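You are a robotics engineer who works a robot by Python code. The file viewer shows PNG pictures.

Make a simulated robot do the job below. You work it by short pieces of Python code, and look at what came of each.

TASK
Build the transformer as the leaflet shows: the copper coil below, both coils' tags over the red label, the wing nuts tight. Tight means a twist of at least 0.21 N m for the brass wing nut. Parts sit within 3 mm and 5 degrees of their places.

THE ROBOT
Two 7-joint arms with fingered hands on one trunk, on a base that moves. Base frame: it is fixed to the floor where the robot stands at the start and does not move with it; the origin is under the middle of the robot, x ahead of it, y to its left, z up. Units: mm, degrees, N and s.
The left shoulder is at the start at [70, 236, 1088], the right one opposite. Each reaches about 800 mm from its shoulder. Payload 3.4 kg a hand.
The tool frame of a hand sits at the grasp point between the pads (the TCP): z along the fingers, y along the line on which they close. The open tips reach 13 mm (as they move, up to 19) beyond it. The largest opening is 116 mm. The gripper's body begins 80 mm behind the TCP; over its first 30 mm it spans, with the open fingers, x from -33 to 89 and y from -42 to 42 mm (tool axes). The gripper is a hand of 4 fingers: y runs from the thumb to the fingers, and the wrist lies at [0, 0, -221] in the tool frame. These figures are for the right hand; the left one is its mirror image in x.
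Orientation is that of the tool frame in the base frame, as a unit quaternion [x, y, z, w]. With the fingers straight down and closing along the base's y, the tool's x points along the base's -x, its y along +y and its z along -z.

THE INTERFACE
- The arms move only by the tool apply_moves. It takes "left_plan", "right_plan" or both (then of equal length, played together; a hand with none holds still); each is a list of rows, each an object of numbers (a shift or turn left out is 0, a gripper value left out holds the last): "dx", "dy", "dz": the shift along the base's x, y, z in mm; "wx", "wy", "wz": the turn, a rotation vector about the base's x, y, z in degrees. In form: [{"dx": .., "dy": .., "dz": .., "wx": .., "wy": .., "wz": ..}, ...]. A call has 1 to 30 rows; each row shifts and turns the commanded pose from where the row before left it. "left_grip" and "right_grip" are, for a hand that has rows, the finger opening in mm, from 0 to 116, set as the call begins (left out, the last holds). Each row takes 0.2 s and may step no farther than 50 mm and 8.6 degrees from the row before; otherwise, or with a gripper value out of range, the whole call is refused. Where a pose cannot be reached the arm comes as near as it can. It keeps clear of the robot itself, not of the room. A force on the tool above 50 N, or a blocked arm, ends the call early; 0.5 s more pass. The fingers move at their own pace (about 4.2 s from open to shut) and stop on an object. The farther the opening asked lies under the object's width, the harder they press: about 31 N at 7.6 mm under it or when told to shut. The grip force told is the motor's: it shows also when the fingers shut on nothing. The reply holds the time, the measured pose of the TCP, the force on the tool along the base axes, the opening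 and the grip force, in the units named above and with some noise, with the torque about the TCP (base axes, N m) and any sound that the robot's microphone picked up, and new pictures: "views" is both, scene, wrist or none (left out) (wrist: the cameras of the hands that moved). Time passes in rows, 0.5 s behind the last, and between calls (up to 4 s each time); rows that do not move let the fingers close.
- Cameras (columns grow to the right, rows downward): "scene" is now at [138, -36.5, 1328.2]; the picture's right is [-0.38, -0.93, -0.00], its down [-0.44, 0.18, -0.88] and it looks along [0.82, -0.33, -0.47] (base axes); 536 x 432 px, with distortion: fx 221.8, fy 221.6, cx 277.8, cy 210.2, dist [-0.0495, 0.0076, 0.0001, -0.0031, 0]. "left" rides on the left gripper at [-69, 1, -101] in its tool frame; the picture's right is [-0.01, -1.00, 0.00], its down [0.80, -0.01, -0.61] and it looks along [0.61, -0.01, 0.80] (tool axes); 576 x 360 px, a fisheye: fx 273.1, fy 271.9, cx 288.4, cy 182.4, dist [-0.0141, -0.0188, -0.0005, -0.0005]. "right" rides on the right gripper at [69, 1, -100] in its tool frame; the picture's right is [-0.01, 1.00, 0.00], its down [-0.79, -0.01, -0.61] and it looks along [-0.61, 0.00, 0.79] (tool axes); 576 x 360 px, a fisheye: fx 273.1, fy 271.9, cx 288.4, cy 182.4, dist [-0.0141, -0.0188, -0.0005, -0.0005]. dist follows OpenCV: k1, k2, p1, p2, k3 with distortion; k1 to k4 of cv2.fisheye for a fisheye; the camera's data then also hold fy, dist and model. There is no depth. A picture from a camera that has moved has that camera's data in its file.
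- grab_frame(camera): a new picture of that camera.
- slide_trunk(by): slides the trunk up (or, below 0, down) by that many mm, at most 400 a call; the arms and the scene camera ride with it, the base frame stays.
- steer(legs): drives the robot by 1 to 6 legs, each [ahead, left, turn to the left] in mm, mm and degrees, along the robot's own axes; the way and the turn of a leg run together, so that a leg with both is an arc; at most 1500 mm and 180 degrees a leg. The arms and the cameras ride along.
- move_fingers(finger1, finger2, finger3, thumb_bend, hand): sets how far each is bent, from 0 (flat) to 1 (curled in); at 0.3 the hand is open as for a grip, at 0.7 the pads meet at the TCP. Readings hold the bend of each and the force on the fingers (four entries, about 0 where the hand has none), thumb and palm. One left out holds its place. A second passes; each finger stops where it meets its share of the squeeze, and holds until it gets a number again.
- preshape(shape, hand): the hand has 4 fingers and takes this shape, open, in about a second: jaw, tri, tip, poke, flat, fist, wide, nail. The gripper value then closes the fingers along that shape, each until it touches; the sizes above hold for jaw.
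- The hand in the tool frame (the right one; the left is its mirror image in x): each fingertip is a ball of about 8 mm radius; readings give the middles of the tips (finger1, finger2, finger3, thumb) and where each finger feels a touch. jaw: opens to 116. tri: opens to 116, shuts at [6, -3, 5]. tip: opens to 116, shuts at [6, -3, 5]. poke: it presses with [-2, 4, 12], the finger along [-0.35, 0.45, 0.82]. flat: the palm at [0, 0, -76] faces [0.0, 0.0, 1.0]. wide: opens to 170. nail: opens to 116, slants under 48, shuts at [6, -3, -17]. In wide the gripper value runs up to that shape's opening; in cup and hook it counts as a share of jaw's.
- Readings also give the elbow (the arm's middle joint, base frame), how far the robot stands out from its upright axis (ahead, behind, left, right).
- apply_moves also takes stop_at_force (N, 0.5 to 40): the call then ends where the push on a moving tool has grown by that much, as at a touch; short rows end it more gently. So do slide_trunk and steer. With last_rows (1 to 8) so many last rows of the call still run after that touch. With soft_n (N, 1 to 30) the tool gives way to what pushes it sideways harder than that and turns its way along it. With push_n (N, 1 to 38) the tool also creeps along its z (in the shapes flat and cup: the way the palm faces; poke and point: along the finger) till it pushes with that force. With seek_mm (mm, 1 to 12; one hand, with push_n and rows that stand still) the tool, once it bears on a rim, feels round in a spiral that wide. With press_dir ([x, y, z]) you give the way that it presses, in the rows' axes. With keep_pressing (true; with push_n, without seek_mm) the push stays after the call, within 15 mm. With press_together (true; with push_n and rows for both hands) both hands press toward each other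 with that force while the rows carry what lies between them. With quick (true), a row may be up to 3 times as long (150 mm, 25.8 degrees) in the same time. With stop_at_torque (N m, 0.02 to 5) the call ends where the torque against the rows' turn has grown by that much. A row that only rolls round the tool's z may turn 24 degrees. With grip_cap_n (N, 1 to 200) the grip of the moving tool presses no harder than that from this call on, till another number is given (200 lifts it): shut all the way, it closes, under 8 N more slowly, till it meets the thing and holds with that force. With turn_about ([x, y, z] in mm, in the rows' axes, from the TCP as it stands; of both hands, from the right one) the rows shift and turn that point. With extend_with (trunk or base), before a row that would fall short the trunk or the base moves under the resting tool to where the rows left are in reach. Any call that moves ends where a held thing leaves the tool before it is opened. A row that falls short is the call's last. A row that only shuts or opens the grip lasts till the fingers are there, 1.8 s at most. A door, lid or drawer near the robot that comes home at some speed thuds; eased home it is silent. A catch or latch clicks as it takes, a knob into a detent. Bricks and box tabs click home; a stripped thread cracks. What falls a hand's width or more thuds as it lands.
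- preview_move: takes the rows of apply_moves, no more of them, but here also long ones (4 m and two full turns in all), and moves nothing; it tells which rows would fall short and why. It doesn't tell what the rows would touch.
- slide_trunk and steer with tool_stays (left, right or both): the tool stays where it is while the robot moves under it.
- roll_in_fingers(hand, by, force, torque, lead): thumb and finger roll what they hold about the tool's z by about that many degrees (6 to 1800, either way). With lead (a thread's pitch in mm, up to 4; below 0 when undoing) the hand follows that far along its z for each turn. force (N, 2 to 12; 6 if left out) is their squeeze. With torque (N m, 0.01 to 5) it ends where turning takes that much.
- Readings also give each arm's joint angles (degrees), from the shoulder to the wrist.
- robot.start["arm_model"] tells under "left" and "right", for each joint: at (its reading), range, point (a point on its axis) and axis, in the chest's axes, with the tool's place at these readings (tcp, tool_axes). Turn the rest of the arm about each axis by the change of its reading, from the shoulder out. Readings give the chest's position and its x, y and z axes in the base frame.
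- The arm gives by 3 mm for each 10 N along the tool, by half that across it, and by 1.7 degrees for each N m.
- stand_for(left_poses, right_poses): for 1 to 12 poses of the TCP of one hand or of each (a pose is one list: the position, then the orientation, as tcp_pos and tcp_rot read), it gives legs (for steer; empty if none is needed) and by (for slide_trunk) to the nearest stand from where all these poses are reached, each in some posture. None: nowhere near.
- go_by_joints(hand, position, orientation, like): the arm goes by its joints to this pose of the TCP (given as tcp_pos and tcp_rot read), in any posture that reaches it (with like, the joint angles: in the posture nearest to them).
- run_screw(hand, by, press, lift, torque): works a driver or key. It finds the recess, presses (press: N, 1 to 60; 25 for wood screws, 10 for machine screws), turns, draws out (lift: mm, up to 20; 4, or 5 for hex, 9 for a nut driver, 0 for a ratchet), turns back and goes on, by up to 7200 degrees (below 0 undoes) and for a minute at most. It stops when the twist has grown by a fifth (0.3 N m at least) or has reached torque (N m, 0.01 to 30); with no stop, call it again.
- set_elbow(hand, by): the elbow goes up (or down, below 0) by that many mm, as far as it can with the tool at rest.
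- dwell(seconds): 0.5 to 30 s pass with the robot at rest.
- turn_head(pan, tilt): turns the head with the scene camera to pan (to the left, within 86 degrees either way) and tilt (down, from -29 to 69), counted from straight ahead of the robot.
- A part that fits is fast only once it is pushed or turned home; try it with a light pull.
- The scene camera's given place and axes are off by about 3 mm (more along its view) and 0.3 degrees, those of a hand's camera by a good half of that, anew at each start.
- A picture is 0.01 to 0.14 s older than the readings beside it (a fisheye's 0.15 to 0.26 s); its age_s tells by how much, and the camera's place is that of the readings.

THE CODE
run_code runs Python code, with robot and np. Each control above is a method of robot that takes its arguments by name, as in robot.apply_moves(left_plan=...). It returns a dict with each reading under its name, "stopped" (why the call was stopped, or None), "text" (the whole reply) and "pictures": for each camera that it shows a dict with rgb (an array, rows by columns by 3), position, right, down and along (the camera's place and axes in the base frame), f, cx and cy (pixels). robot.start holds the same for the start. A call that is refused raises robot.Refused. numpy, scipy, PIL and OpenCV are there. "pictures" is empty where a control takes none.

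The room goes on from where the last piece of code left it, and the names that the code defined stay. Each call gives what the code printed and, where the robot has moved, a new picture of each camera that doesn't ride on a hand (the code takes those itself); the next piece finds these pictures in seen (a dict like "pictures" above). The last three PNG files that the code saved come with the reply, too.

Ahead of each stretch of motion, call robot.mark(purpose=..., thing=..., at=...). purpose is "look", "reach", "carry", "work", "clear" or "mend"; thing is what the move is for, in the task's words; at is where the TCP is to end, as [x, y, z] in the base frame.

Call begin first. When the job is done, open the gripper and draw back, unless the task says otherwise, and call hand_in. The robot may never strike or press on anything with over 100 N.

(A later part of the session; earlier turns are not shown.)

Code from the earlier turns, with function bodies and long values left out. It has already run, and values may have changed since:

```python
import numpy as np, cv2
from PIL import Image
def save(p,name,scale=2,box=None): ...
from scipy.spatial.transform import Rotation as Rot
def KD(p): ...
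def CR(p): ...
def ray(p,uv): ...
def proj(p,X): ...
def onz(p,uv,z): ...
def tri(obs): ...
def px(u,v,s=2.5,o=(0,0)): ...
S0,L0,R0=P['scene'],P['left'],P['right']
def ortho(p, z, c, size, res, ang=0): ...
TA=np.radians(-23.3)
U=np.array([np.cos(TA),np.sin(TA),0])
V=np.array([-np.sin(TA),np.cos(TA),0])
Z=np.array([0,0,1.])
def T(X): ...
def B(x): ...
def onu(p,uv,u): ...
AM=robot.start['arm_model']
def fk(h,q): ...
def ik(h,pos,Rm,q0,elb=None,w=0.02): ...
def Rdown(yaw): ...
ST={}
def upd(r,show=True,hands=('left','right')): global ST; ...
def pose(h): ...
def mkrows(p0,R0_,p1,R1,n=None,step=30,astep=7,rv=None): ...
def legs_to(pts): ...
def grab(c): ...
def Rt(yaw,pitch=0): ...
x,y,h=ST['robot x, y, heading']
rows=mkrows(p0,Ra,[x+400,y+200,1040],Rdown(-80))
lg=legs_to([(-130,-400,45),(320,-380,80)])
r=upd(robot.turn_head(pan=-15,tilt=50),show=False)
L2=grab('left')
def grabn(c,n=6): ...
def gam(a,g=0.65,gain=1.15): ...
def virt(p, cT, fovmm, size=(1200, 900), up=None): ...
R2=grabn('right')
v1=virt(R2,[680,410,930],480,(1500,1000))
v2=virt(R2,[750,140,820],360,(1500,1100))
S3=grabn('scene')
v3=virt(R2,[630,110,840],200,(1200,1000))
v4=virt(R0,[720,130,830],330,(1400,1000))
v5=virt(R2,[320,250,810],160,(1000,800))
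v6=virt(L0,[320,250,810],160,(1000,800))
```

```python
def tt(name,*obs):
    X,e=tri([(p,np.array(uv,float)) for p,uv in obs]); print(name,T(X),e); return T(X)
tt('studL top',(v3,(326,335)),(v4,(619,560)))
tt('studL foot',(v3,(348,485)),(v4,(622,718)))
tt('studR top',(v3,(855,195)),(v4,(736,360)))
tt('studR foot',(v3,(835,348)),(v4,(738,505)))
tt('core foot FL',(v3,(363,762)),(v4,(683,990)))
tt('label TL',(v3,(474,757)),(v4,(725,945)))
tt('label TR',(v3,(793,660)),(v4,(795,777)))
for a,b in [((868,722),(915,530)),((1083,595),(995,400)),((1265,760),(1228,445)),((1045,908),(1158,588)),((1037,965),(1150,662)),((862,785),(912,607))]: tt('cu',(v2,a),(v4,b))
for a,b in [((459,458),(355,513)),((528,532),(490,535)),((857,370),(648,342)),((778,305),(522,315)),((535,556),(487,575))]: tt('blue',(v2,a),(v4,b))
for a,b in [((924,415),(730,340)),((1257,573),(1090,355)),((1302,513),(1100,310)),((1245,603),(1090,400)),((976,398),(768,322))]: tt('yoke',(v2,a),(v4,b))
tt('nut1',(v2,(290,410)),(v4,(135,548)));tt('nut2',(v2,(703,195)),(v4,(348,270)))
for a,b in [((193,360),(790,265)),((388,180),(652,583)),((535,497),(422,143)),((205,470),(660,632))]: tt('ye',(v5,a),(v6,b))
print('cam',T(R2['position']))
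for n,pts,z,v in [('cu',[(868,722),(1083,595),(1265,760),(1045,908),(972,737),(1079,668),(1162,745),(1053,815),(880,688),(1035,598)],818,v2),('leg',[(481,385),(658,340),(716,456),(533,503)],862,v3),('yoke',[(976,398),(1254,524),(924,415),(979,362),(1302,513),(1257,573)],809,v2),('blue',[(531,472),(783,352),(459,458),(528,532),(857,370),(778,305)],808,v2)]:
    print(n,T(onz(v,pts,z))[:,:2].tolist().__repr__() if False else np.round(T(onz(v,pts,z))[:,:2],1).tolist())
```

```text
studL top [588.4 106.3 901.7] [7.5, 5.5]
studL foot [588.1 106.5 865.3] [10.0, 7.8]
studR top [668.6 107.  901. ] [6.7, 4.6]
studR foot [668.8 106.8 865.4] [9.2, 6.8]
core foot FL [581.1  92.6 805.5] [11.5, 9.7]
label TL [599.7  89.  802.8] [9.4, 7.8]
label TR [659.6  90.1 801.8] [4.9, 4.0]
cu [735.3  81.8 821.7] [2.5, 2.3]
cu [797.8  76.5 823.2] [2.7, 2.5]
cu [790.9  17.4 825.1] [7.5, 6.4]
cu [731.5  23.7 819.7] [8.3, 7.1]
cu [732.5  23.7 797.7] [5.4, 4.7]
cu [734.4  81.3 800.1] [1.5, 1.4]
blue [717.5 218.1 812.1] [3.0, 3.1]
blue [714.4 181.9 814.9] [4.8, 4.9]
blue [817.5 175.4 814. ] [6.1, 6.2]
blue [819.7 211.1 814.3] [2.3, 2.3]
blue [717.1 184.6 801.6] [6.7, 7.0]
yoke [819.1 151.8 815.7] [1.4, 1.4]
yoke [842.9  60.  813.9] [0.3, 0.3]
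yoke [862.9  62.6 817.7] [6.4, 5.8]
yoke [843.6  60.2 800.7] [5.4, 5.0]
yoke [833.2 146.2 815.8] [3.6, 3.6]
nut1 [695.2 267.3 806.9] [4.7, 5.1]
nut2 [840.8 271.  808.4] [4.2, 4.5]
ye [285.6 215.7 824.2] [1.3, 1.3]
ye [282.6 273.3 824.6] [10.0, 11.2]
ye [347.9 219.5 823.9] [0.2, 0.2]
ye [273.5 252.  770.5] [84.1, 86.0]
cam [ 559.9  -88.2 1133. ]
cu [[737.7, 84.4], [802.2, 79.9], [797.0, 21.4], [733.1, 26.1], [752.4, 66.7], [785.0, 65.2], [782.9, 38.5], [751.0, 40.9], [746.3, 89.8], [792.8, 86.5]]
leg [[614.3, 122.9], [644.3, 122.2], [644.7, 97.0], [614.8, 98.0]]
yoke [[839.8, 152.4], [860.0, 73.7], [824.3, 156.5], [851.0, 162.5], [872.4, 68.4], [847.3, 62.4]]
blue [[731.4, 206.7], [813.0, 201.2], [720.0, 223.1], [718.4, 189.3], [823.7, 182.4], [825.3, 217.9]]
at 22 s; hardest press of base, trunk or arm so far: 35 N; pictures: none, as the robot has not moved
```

```python
RT=np.array([U,V,Z]).T   # table -> base
def RxT(xdir,zt=(0,0)):
    # tool straight down (z leaning by zt in table axes), tool x pointing to xdir (deg in table frame); in base axes
    z=np.array([zt[0],zt[1],-1.]);z/=np.linalg.norm(z)
    x=np.array([np.cos(np.radians(xdir)),np.sin(np.radians(xdir)),0]);x-=z*(x@z);x/=np.linalg.norm(x)
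    return RT@np.array([x,np.cross(z,x),z]).T
def jac(h,q):
    p,R,_=fk(h,q);J=np.zeros((6,7))
    for i in range(7):
        q2=q.copy();q2[i]+=0.01;p2,R2_,_=fk(h,q2)
        J[:3,i]=(p2-p)/0.01;J[3:,i]=200*Rot.from_matrix(R2_@R.T).as_rotvec()/0.01
    return p,R,J
def track(h,q,pos,Rm):
    lo,hi=np.array(AM[h]['range']).T;q=np.array(q,float)
    for it in range(6):
        p,R,J=jac(h,q);e=np.r_[pos-p,200*Rot.from_matrix(Rm@R.T).as_rotvec()]
        if np.linalg.norm(e)<0.1:break
        for k in range(3):
            dq=J.T@np.linalg.solve(J@J.T+0.01*np.eye(6),e)
            bad=((q+dq<lo)&(q<=lo+1e-6))|((q+dq>hi)&(q>=hi-1e-6))
            if not bad.any():break
            J[:,bad]=0
        q=np.clip(q+dq,lo,hi)
    return q,np.linalg.norm(fk(h,q)[0]-pos)
q=np.array([79.7,8,-72.2,58.6,72.6,-98.4,137.8]);p,R,_=fk('left',q)
for rw in rows:
    p=p+[rw['dx'],rw['dy'],rw['dz']];R=Rot.from_rotvec([rw['wx'],rw['wy'],rw['wz']],degrees=True).as_matrix()@R
    q,e=track('left',q,p,R)
print(q,'vs',ST['left_joint angles'])
def simway(h,stand,zc,q,way):
    C=B([stand[0],stand[1],zc]);Rc=Rot.from_euler('z',stand[2]+np.degrees(TA),degrees=True).as_matrix()
    q=np.array(q,float);p,R,_=fk(h,q);p=C+Rc@p;R=Rc@R
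    for name,pT,xd in way:
        p1=B(pT);R1_=RxT(xd);w=Rot.from_matrix(R1_@R.T).as_rotvec();n=6;mu=0
        for i in range(1,n+1):
            q,e=track(h,q,Rc.T@(p+(p1-p)*i/n-C),Rc.T@Rot.from_rotvec(w*i/n).as_matrix()@R)
            el=T(C+Rc@fk(h,q)[2][3]);mu=max(mu,el[0])
        p,R=p1,R1_
        print('  %-8s'%name,q.round(0),'err %.0f'%e,'elbow',el.round(0),'maxu %.0f'%mu)
way=[('cu hi',[765,51,940],180),('cu',[765,51,822],180),('up',[750,60,940],-120),('mid',[690,80,940],-60),('core hi',[628,107,940],0),('core',[628,107,840],0),('up',[628,107,940],0),('yoke hi',[843,108,930],-76),('yoke',[843,108,818],-76),('up',[843,108,935],-76),('core hi',[628,107,935],0),('blue',[768,197,820],0),('core hi',[628,107,935],0),('nut1',[695,267,815],-90),('stud',[588,107,925],-90),('nut2',[841,271,815],-90),('stud',[668,107,925],-90)]
for stand,zc in [((400,-280,80),1315),((400,-215,75),1315),((400,-280,80),1390)]:
    print(stand,zc);simway('right',stand,zc,ST['right_joint angles'],way)
```

```text
[ 66.8  58.7 -74.3 122.   77.9 -92.5  71.2] vs [65.7, 58.6, -73.5, 122.3, 77.0, -92.8, 71.3]
(400, -280, 80) 1315
  cu hi    [   2.   21.    1.  114.   23. -114.   -2.] err 0 elbow [ 746. -236. 1061.] maxu 780
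  cu       [ -2.  19.  -3.  97.  19. -93.  -5.] err 0 elbow [ 731. -252. 1055.] maxu 743
  up       [   5.   35.  -11.  113.   37. -108.  -47.] err 0 elbow [ 800. -232. 1091.] maxu 800
  mid      [  17.   38.  -31.  112.   43. -104.  -92.] err 0 elbow [ 815. -193. 1110.] maxu 815
  core hi  [  32.   35.  -48.  106.   47. -101. -141.] err 0 elbow [ 804. -139. 1125.] maxu 815
  core     [  27.   31.  -53.   92.   40.  -86. -145.] err 0 elbow [ 785. -150. 1105.] maxu 802
  up       [  32.   35.  -48.  106.   47. -101. -141.] err 0 elbow [ 804. -139. 1125.] maxu 804
  yoke hi  [ 20.  47. -22.  91.  50. -95. -99.] err 0 elbow [ 849. -197. 1144.] maxu 849
  yoke     [  20.   39.  -27.   73.   44.  -79. -105.] err 0 elbow [ 819. -186. 1116.] maxu 845
  up       [ 21.  47. -21.  92.  51. -96. -98.] err 0 elbow [ 850. -197. 1145.] maxu 850
  core hi  [  31.   35.  -49.  106.   47. -100. -141.] err 0 elbow [ 803. -140. 1124.] maxu 847
  blue     [  45.   29.  -58.   52.   55.  -72. -172.] err 0 elbow [ 784.  -88. 1149.] maxu 806
  core hi  [  39.   39.  -58.  106.   53.  -95. -136.] err 0 elbow [ 821. -128. 1149.] maxu 823
  nut1     [ 47.  12. -48.  41.  39. -74. -81.] err 30 elbow [ 715.  -53. 1143.] maxu 808
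  stud     [  28.   26.  -47.  103.   39. -103.  -50.] err 0 elbow [ 767. -136. 1101.] maxu 767
  nut2     [  78.    2.  147.   37. -140.  -46. -123.] err 79 elbow [ 715.   -2. 1236.] maxu 781
  stud     [  68.   -6.  146.    2. -148.  -92.  -95.] err 81 elbow [ 672.  -11. 1192.] maxu 730
(400, -215, 75) 1315
  cu hi    [  -6.   23.   -1.  123.   25. -114.   -1.] err 0 elbow [ 748. -237. 1063.] maxu 790
  cu       [-10.  21.  -6. 105.  20. -92.  -4.] err 0 elbow [ 732. -252. 1058.] maxu 746
  up       [  -2.   38.  -13.  122.   39. -106.  -45.] err 0 elbow [ 809. -232. 1097.] maxu 809
  mid      [  12.   42.  -33.  122.   43. -103.  -89.] err 0 elbow [ 827. -188. 1112.] maxu 827
  core hi  [  28.   37.  -52.  116.   46. -102. -137.] err 0 elbow [ 818. -127. 1120.] maxu 827
  core     [  23.   34.  -58.  102.   38.  -87. -142.] err 0 elbow [ 802. -140. 1102.] maxu 817
  up       [  28.   37.  -52.  116.   46. -102. -137.] err 0 elbow [ 818. -127. 1120.] maxu 818
  yoke hi  [ 15.  52. -23. 101.  53. -94. -96.] err 0 elbow [ 863. -196. 1150.] maxu 863
  yoke     [  13.   43.  -29.   84.   45.  -79. -102.] err 0 elbow [ 834. -186. 1118.] maxu 859
  up       [ 15.  52. -22. 102.  53. -94. -96.] err 0 elbow [ 864. -196. 1151.] maxu 864
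  core hi  [  28.   37.  -52.  116.   45. -101. -137.] err 0 elbow [ 818. -128. 1119.] maxu 861
  blue     [  35.   32.  -51.   70.   48.  -77. -169.] err 0 elbow [ 805.  -93. 1127.] maxu 824
  core hi  [  28.   37.  -52.  116.   45. -101. -137.] err 0 elbow [ 818. -128. 1119.] maxu 824
  nut1     [ 41.   7. -38.  44.  29. -78. -85.] err 0 elbow [ 709.  -25. 1124.] maxu 805
  stud     [  14.   19.  -40.  114.   25. -110.  -57.] err 0 elbow [ 736. -147. 1065.] maxu 739
  nut2     [  54.   11.  -33.   17.   34.  -68. -107.] err 12 elbow [ 739.    6. 1176.] maxu 768
  stud     [  12.   29.  -32.  115.   33. -107.  -65.] err 0 elbow [ 781. -168. 1081.] maxu 785
(400, -280, 80) 1390
  cu hi    [  -2.   16.    1.  104.   17. -102.   -7.] err 0 elbow [ 722. -249. 1127.] maxu 778
  cu       [ -0.  14.  -3.  80.  14. -80. -10.] err 0 elbow [ 710. -238. 1124.] maxu 720
  up       [  1.  30. -13. 103.  30. -97. -52.] err 0 elbow [ 778. -243. 1151.] maxu 778
  mid      [ 12.  34. -32. 102.  36. -93. -97.] err 0 elbow [ 796. -206. 1167.] maxu 796
  core hi  [  26.   32.  -50.   96.   40.  -91. -145.] err 0 elbow [ 787. -152. 1180.] maxu 796
  core     [  24.   25.  -54.   76.   35.  -75. -150.] err 0 elbow [ 756. -150. 1163.] maxu 783
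  up       [  26.   32.  -50.   96.   40.  -91. -145.] err 0 elbow [ 787. -152. 1180.] maxu 787
  yoke hi  [  18.   41.  -24.   80.   44.  -85. -103.] err 0 elbow [ 827. -193. 1196.] maxu 827
  yoke     [  23.   30.  -29.   52.   40.  -67. -112.] err 0 elbow [ 786. -158. 1176.] maxu 822
  up       [  18.   41.  -23.   81.   45.  -86. -103.] err 0 elbow [ 829. -194. 1197.] maxu 829
  core hi  [  26.   31.  -50.   95.   40.  -90. -145.] err 0 elbow [ 786. -153. 1179.] maxu 826
  blue     [  64.   20. -127.   30.  112.  -43. -172.] err 53 elbow [ 755.  -41. 1258.] maxu 786
  core hi  [  95.   24. -142.   95.   91.  -39. -121.] err 0 elbow [ 779.  -16. 1391.] maxu 785
  nut1     [  46.  -20. -103.    2.  130.  -68. -124.] err 367 elbow [ 557.  -62. 1214.] maxu 772
  stud     [  59.  -15. -121.    2.  112.  -80.  -81.] err 65 elbow [ 586.  -28. 1245.] maxu 629
  nut2     [   4.  -23.  -78.    2.  161.  -89. -172.] err 779 elbow [ 516. -209. 1151.] maxu 849
  stud     [  91.  -23.  147.   78. -107.  -46. -147.] err 35 elbow [ 596.   16. 1371.] maxu 699
at 22 s; hardest press of base, trunk or arm so far: 35 N; pictures: none, as the robot has not moved
```

```python
robot.mark(purpose="reach",thing="copper coil",at=B([677,181,1065]).tolist())
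lg=legs_to([(395,-195,77)]);print(lg)
r=upd(robot.steer(legs=lg))
print(T(np.r_[r['robot x, y, heading'][:2],0]))
r=upd(robot.preshape(shape='tri',hand='right'),hands=('right',))
print(r['right_fingertips'],r['right_bend'])
L3=grabn('left');R3=grabn('right');S4=grabn('scene')
save(L3,'left.png',2.5);save(R3,'right.png',2.5)
v1=virt(R3,[680,400,910],520,(1500,1000));save(v1,'a.png',1)
```

```text
[[198.26286283004458, -30.58878134212331, -3.6999999999999957]]
t 24.1 stopped: None | base [534.2, -576.3, 53.6] chest [534.8, -574.7, 1315.3] out [477.0, 263.0, 523.0, 432.0]
  left T [ 284.9  239.8 1040.4] xdir 176.7 z [0.002, 0.0] F [0.1, -0.6, -0.6] M [0.03, -0.02, 0.06] w 115.9 g 0.0
     q [ 65.7  58.6 -73.5 122.2  77.  -92.8  71.2] elbow T [  -3.2  127.2 1253.3] ff [0.0, 0.1, 0.0, 0.0, 0.0, 0.0]
  right T [ 670.   181.2 1064.6] xdir -103.1 z [0.082, 0.359] F [-0.4, -0.6, -0.3] M [0.01, -0.03, 0.03] w 115.9 g 0.0
     q [  17.7   29.6  -23.   133.8   27.9 -114.4  -49.8] elbow T [ 784.1 -112.  1092.1] ff [0.0, 0.1, 0.0, 0.0, 0.0, 0.1]
  >> hardest press of base, trunk or arm so far: 35 N
  >> stops so far: 1
[ 393.  -191.5    0. ]
t 25.0 stopped: None | base [534.2, -576.3, 53.6] chest [533.4, -576.9, 1315.9] out [476.0, 263.0, 523.0, 432.0]
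  right T [ 669.9  179.3 1065.2] xdir -103.2 z [0.081, 0.36] F [-1.4, 0.6, -0.5] M [-0.02, 0.01, -0.01] w 115.9 g 0.0
     q [  17.6   29.7  -22.9  133.9   27.9 -114.4  -49.7] elbow T [ 784.1 -112.  1092.1] ff [0.1, 0.0, 0.1, 0.1, 0.0, 0.0]
  >> hardest press of base, trunk or arm so far: 35 N
  >> stops so far: 1
[[19.8, 65.5, 4.8], [-19.3, 65.3, 5.2], [-18.7, -66.0, 4.9], [18.5, -66.0, 4.6]] [0.3, 0.3, 0.3, 0.3]
at 25 s; hardest press of base, trunk or arm so far: 35 N; pictures: scene, left.png, right.png, a.png
```

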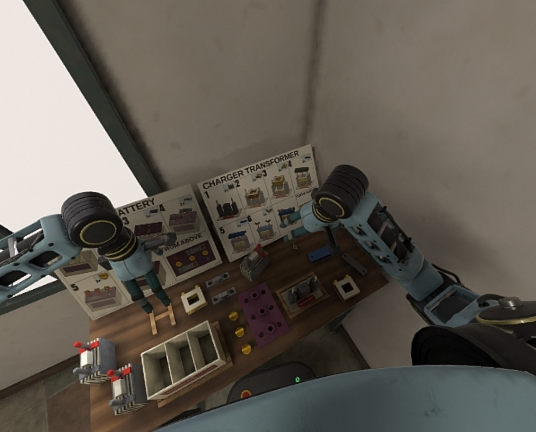

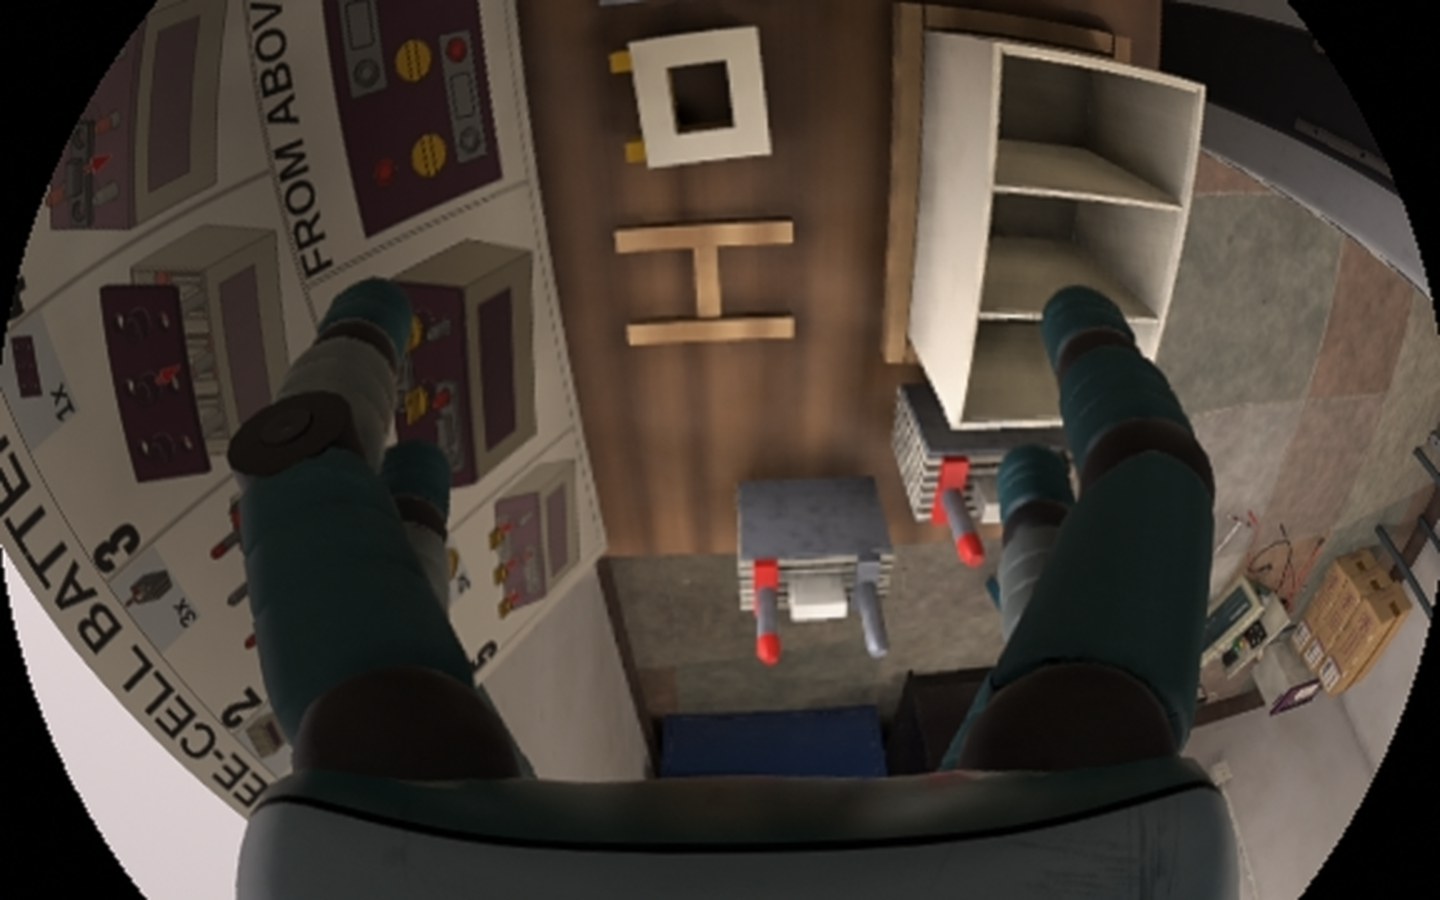

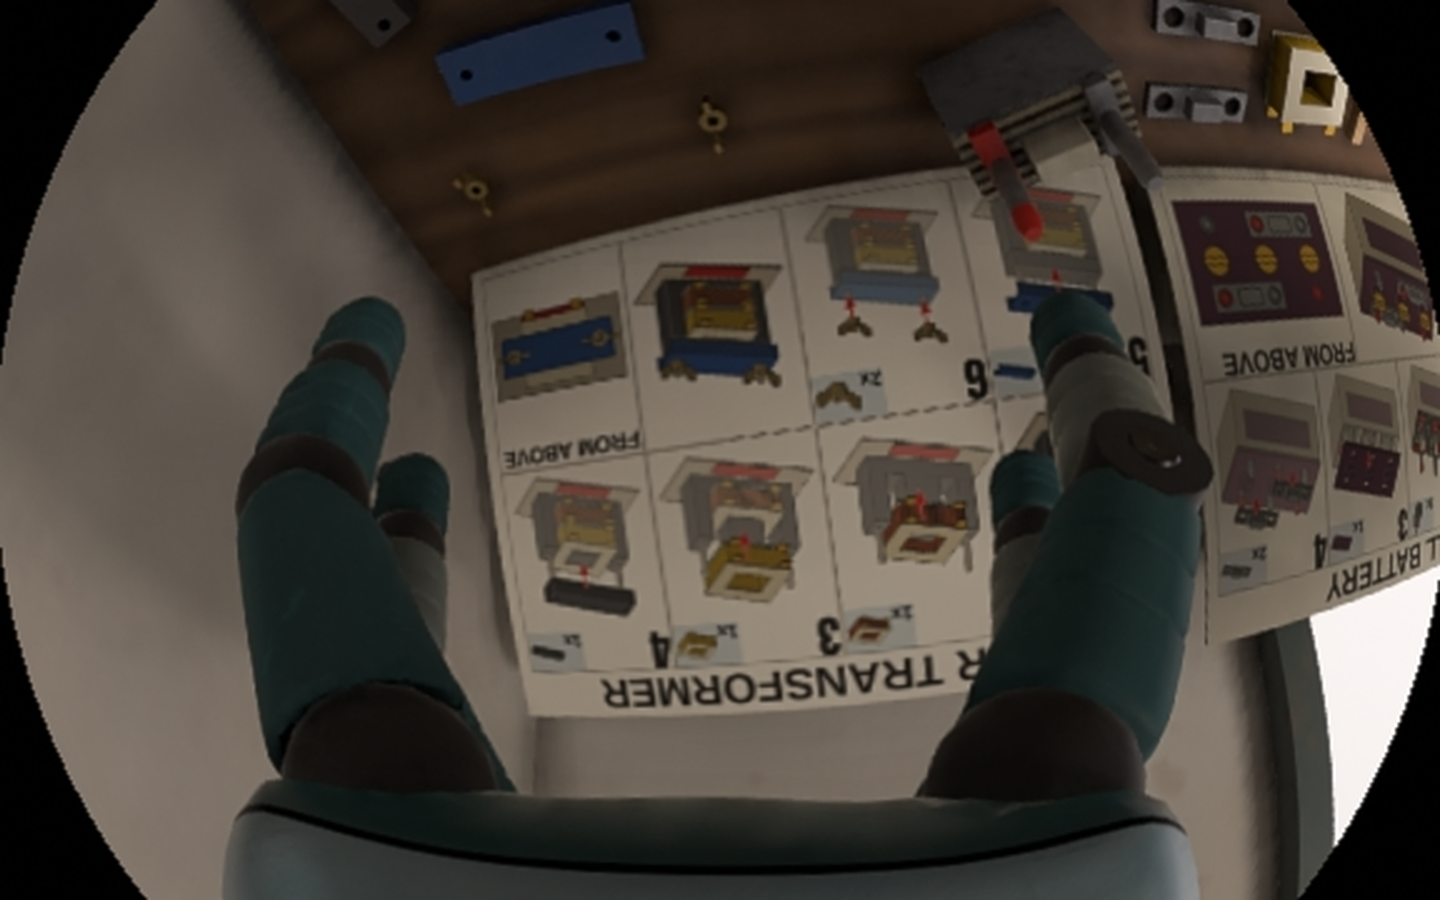

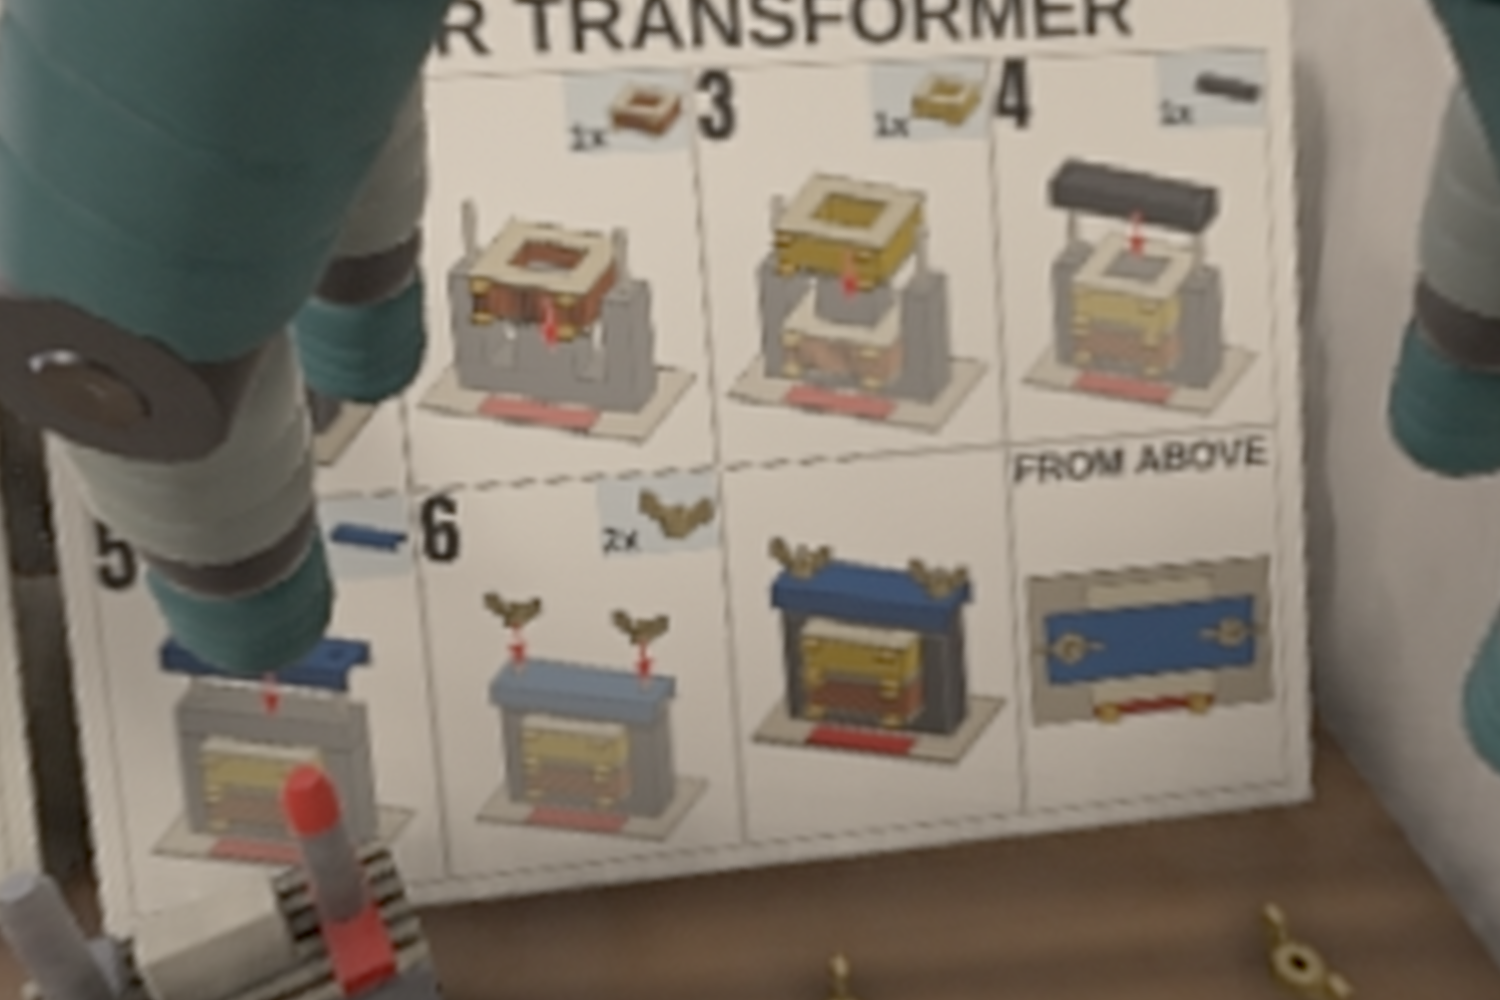

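```python
CMD={}
def cmd(h): return CMD[h] if h in CMD else pose(h)
def chest():
    A=np.array(ST['chest axes']).T;u,s,vt=np.linalg.svd(A);return np.array(ST['chest position'],float),u@vt
def simrows(h,rows,every=3):
    C,Rc=chest();q=np.array(ST[h+'_joint angles'],float);p,R,_=fk(h,q);p=C+Rc@p;R=Rc@R;mu=0
    for i,rw in enumerate(rows):
        p=p+[rw.get(k,0) for k in('dx','dy','dz')];R=Rot.from_rotvec([rw.get(k,0) for k in('wx','wy','wz')],degrees=True).as_matrix()@R
        q,e=track(h,q,Rc.T@(p-C),Rc.T@R);el=T(C+Rc@fk(h,q)[2][3]);mu=max(mu,el[0])
        if (every and i%every==0) or i==len(rows)-1: print('   sim',i,T(p).round(0),q.round(0),'err %.0f'%e,'elbow',el.round(0))
    return mu
def path(h,pts,R1=None,turn=None,n=None,step=25,astep=7,rot_span=(0,1),start=None):
    # smooth Bezier through control points (table frame), turning on the way; turn = signed degrees about vertical for large turns
    p0,Ra=cmd(h) if start is None else start
    cp=np.array([p0]+[B(p) for p in pts])
    if R1 is None: R1=Ra
    Rz=lambda a:Rot.from_euler('z',a,degrees=True).as_matrix()
    turn=turn or 0
    w=Rot.from_matrix(R1@(Rz(turn)@Ra).T).as_rotvec()
    def bez(t):
        c=cp.copy()
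        while len(c)>1:c=c[:-1]*(1-t)+c[1:]*t
        return c[0]
    ts=np.linspace(0,1,200);Pp=np.array([bez(t) for t in ts]);s=np.r_[0,np.cumsum(np.linalg.norm(np.diff(Pp,axis=0),axis=1))]+1e-9*ts
    if n is None: n=max(1,int(np.ceil(s[-1]/step)),int(np.ceil((abs(turn)+np.degrees(np.linalg.norm(w)))/astep/(rot_span[1]-rot_span[0]))))
    rows=[];pp,Rp=p0,Ra
    for i in range(1,n+1):
        f=i/n;p=bez(np.interp(f*s[-1],s,ts));g=np.clip((f-rot_span[0])/(rot_span[1]-rot_span[0]),0,1)
        R=Rot.from_rotvec(w*g).as_matrix()@Rz(turn*g)@Ra
        rows.append(dict(zip(['dx','dy','dz','wx','wy','wz'],map(float,np.r_[p-pp,Rot.from_matrix(R@Rp.T).as_rotvec(degrees=True)]))));pp,Rp=p,R
    return rows
def endof(h,rows,start=None):
    p,R=cmd(h) if start is None else start
    for rw in rows:
        p=p+[rw.get(k,0) for k in('dx','dy','dz')];R=Rot.from_rotvec([rw.get(k,0) for k in('wx','wy','wz')],degrees=True).as_matrix()@R
    return p,R
def go(h,rows,grip=None,**kw):
    a={h+'_plan':rows}
    if grip is not None:a[h+'_grip']=grip
    e=endof(h,rows)
    r=upd(robot.apply_moves(**a,**kw),hands=(h,))
    if r['stopped'] is None and not any(k in kw for k in('push_n','soft_n','turn_about')): CMD[h]=e
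    else: CMD.pop(h,None)
    print('     tips',r[h+'_fingertips'],'cmd',T(cmd(h)[0]))
    return r
rows=path('right',[[700,85,965]],RxT(-160))
print(len(rows),simrows('right',rows,1))
rows2=path('right',[[760,55,935],[765,51,880]],RxT(175.7),start=endof('right',rows))
print(simrows('right',rows+rows2,2))
```

```text
sim 0 [ 672.  166. 1056.] [  16.   31.  -23.  134.   28. -115.  -43.] err 0 elbow [ 785. -119. 1093.]
   sim 1 [ 675.  156. 1045.] [  15.   33.  -24.  134.   30. -115.  -35.] err 0 elbow [ 791. -126. 1096.]
   sim 2 [ 679.  145. 1034.] [  14.   34.  -24.  133.   32. -115.  -29.] err 0 elbow [ 795. -133. 1097.]
   sim 3 [ 682.  135. 1023.] [  12.   35.  -23.  133.   33. -115.  -22.] err 0 elbow [ 797. -141. 1097.]
   sim 4 [ 685.  124. 1011.] [  10.   36.  -22.  133.   34. -115.  -17.] err 0 elbow [ 797. -150. 1096.]
   sim 5 [ 689.  114. 1000.] [   7.   36.  -21.  132.   34. -115.  -12.] err 0 elbow [ 797. -159. 1094.]
   sim 6 [692. 103. 989.] [   5.   35.  -19.  131.   35. -115.   -7.] err 0 elbow [ 792. -169. 1090.]
   sim 7 [695.  93. 978.] [   2.   34.  -16.  131.   35. -115.   -3.] err 0 elbow [ 788. -180. 1087.]
   sim 8 [699.  82. 967.] [  -1.   33.  -14.  130.   35. -115.    0.] err 0 elbow [ 782. -191. 1084.]
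9 797.4789628048828
   sim 0 [ 672.  166. 1056.] [  16.   31.  -23.  134.   28. -115.  -43.] err 0 elbow [ 785. -119. 1093.]
   sim 2 [ 679.  145. 1034.] [  14.   34.  -24.  133.   32. -115.  -29.] err 0 elbow [ 795. -133. 1097.]
   sim 4 [ 685.  124. 1011.] [  10.   36.  -22.  133.   34. -115.  -17.] err 0 elbow [ 797. -150. 1096.]
   sim 6 [692. 103. 989.] [   5.   35.  -19.  131.   35. -115.   -7.] err 0 elbow [ 792. -169. 1090.]
   sim 8 [699.  82. 967.] [  -1.   33.  -14.  130.   35. -115.    0.] err 0 elbow [ 782. -191. 1084.]
   sim 10 [735.  64. 942.] [ -10.   35.   -5.  128.   35. -109.    3.] err 0 elbow [ 784. -226. 1089.]
   sim 12 [759.  51. 905.] [ -16.   34.   -1.  124.   32. -102.    5.] err 0 elbow [ 775. -250. 1090.]
   sim 13 [764.  48. 882.] [-18.  32.  -1. 120.  30. -98.   8.] err 0 elbow [ 767. -255. 1086.]
797.4789628048828
at 25 s; hardest press of base, trunk or arm so far: 35 N; pictures: none, as the robot has not moved
```

```python
robot.mark(purpose="reach",thing="copper coil",at=B([765,51,822]).tolist())
rows=path('right',[[655,120,1010],[665,90,975]],RxT(-160))
print(simrows('right',rows,0))
r=go('right',rows,grip=90)
def shot(h,n=6):
    p=grabn(h,n);p['tcp'],p['R']=pose(h);p['tips']=np.array(ST[h+'_fingertips']);p['q']=ST[h+'_joint angles'];return p
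R4=shot('right');save(R4,'right.png',2.5)
```

```text
sim 8 [664.  87. 977.] [   6.   37.  -25.  131.   40. -114.   12.] err 0 elbow [ 798. -165. 1095.]
807.7283174281636
t 27.3 stopped: None | base [534.2, -576.3, 53.6] chest [533.6, -577.1, 1316.4] out [476.0, 263.0, 523.0, 490.0]
  right T [666.   90.5 975.9] xdir -159.6 z [0.004, -0.0] F [0.0, -0.4, 0.0] M [-0.03, 0.0, 0.01] w 89.6 g 0.1
     q [  11.4   44.1  -30.9  130.8   46.3 -108.9   17.4] elbow T [ 829.5 -157.6 1120.3] ff [0.0, 0.1, 0.1, 0.1, 0.0, 0.1]
  >> right joints allow a turn about the tool's z of: [160.0, -200.0]
  >> hardest press of base, trunk or arm so far: 35 N
  >> stops so far: 1
     tips [[19.1, 51.3, 4.7], [-18.4, 51.2, 5.0], [-20.1, -51.6, 4.9], [19.7, -53.2, 5.1]] cmd [665.  90. 975.]
at 27 s; hardest press of base, trunk or arm so far: 35 N; pictures: scene, right.png
```

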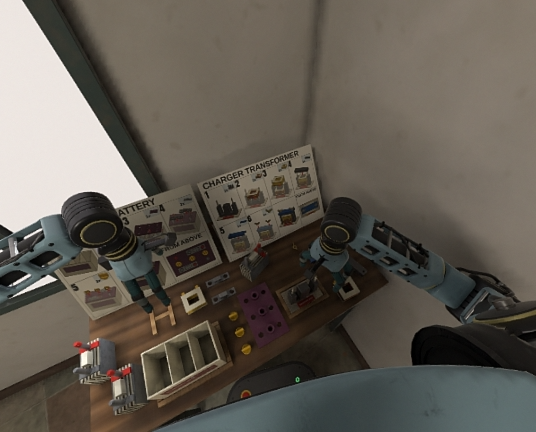

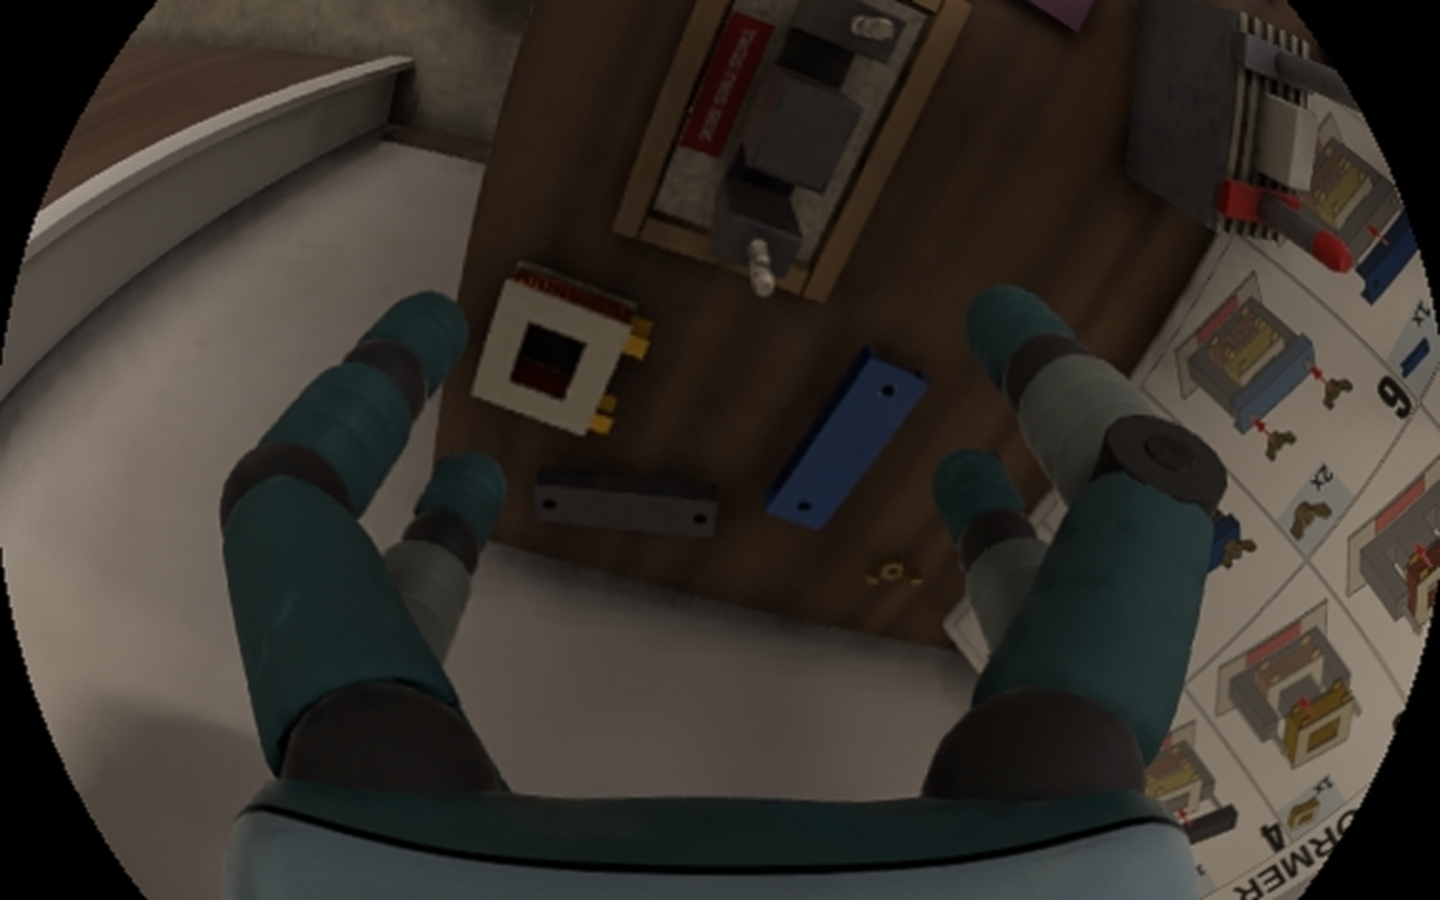

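```python
a1=virt(R4,[630,107,860],130,(1300,900),up=(0,1,0));save(a1,'a.png',1)
a2=virt(R4,[765,53,815],110,(900,900),up=(0,1,0));a3=virt(R2,[765,53,815],110,(900,900),up=(0,1,0))
Image.fromarray(np.hstack([a2['rgb'],a3['rgb']])).save('b.png')
a4=virt(R4,[810,170,812],260,(1300,1300),up=(0,1,0));save(a4,'c.png',1)
print('table far edge',T(onz(R4,[px(497,545),px(950,652)],799)))
print('skirting',T(onz(R4,[px(392,122),px(490,148)],0)), 'skirt top', T(onz(R4,[px(384,140),px(486,164)],100)))
# wall corner line from two places
def hray(p,uv):
    d=ray(p,uv);return T(p['position'])[:2],np.array([d@U,d@V])
def isect(rs):
    A=np.zeros((2,2));b=np.zeros(2)
    for o,d in rs:
        d=d/np.linalg.norm(d);M=np.eye(2)-np.outer(d,d);A+=M;b+=M@o
    return np.linalg.solve(A,b)
print('corner',isect([hray(R3,px(537,750)),hray(S0,px(470,250)),hray(S3,px(800,130))]))
```

```text
table far edge [[910.6  37.  799. ]
 [913.4 354.6 799. ]]
skirting [[ 907.4 -403.4    0. ]
 [ 915.5 -217.7    0. ]] skirt top [[ 910.4 -367.6  100. ]
 [ 912.5 -191.4  100. ]]
corner [915.6 573.8]
at 27 s; hardest press of base, trunk or arm so far: 35 N; pictures: a.png, b.png, c.png
```

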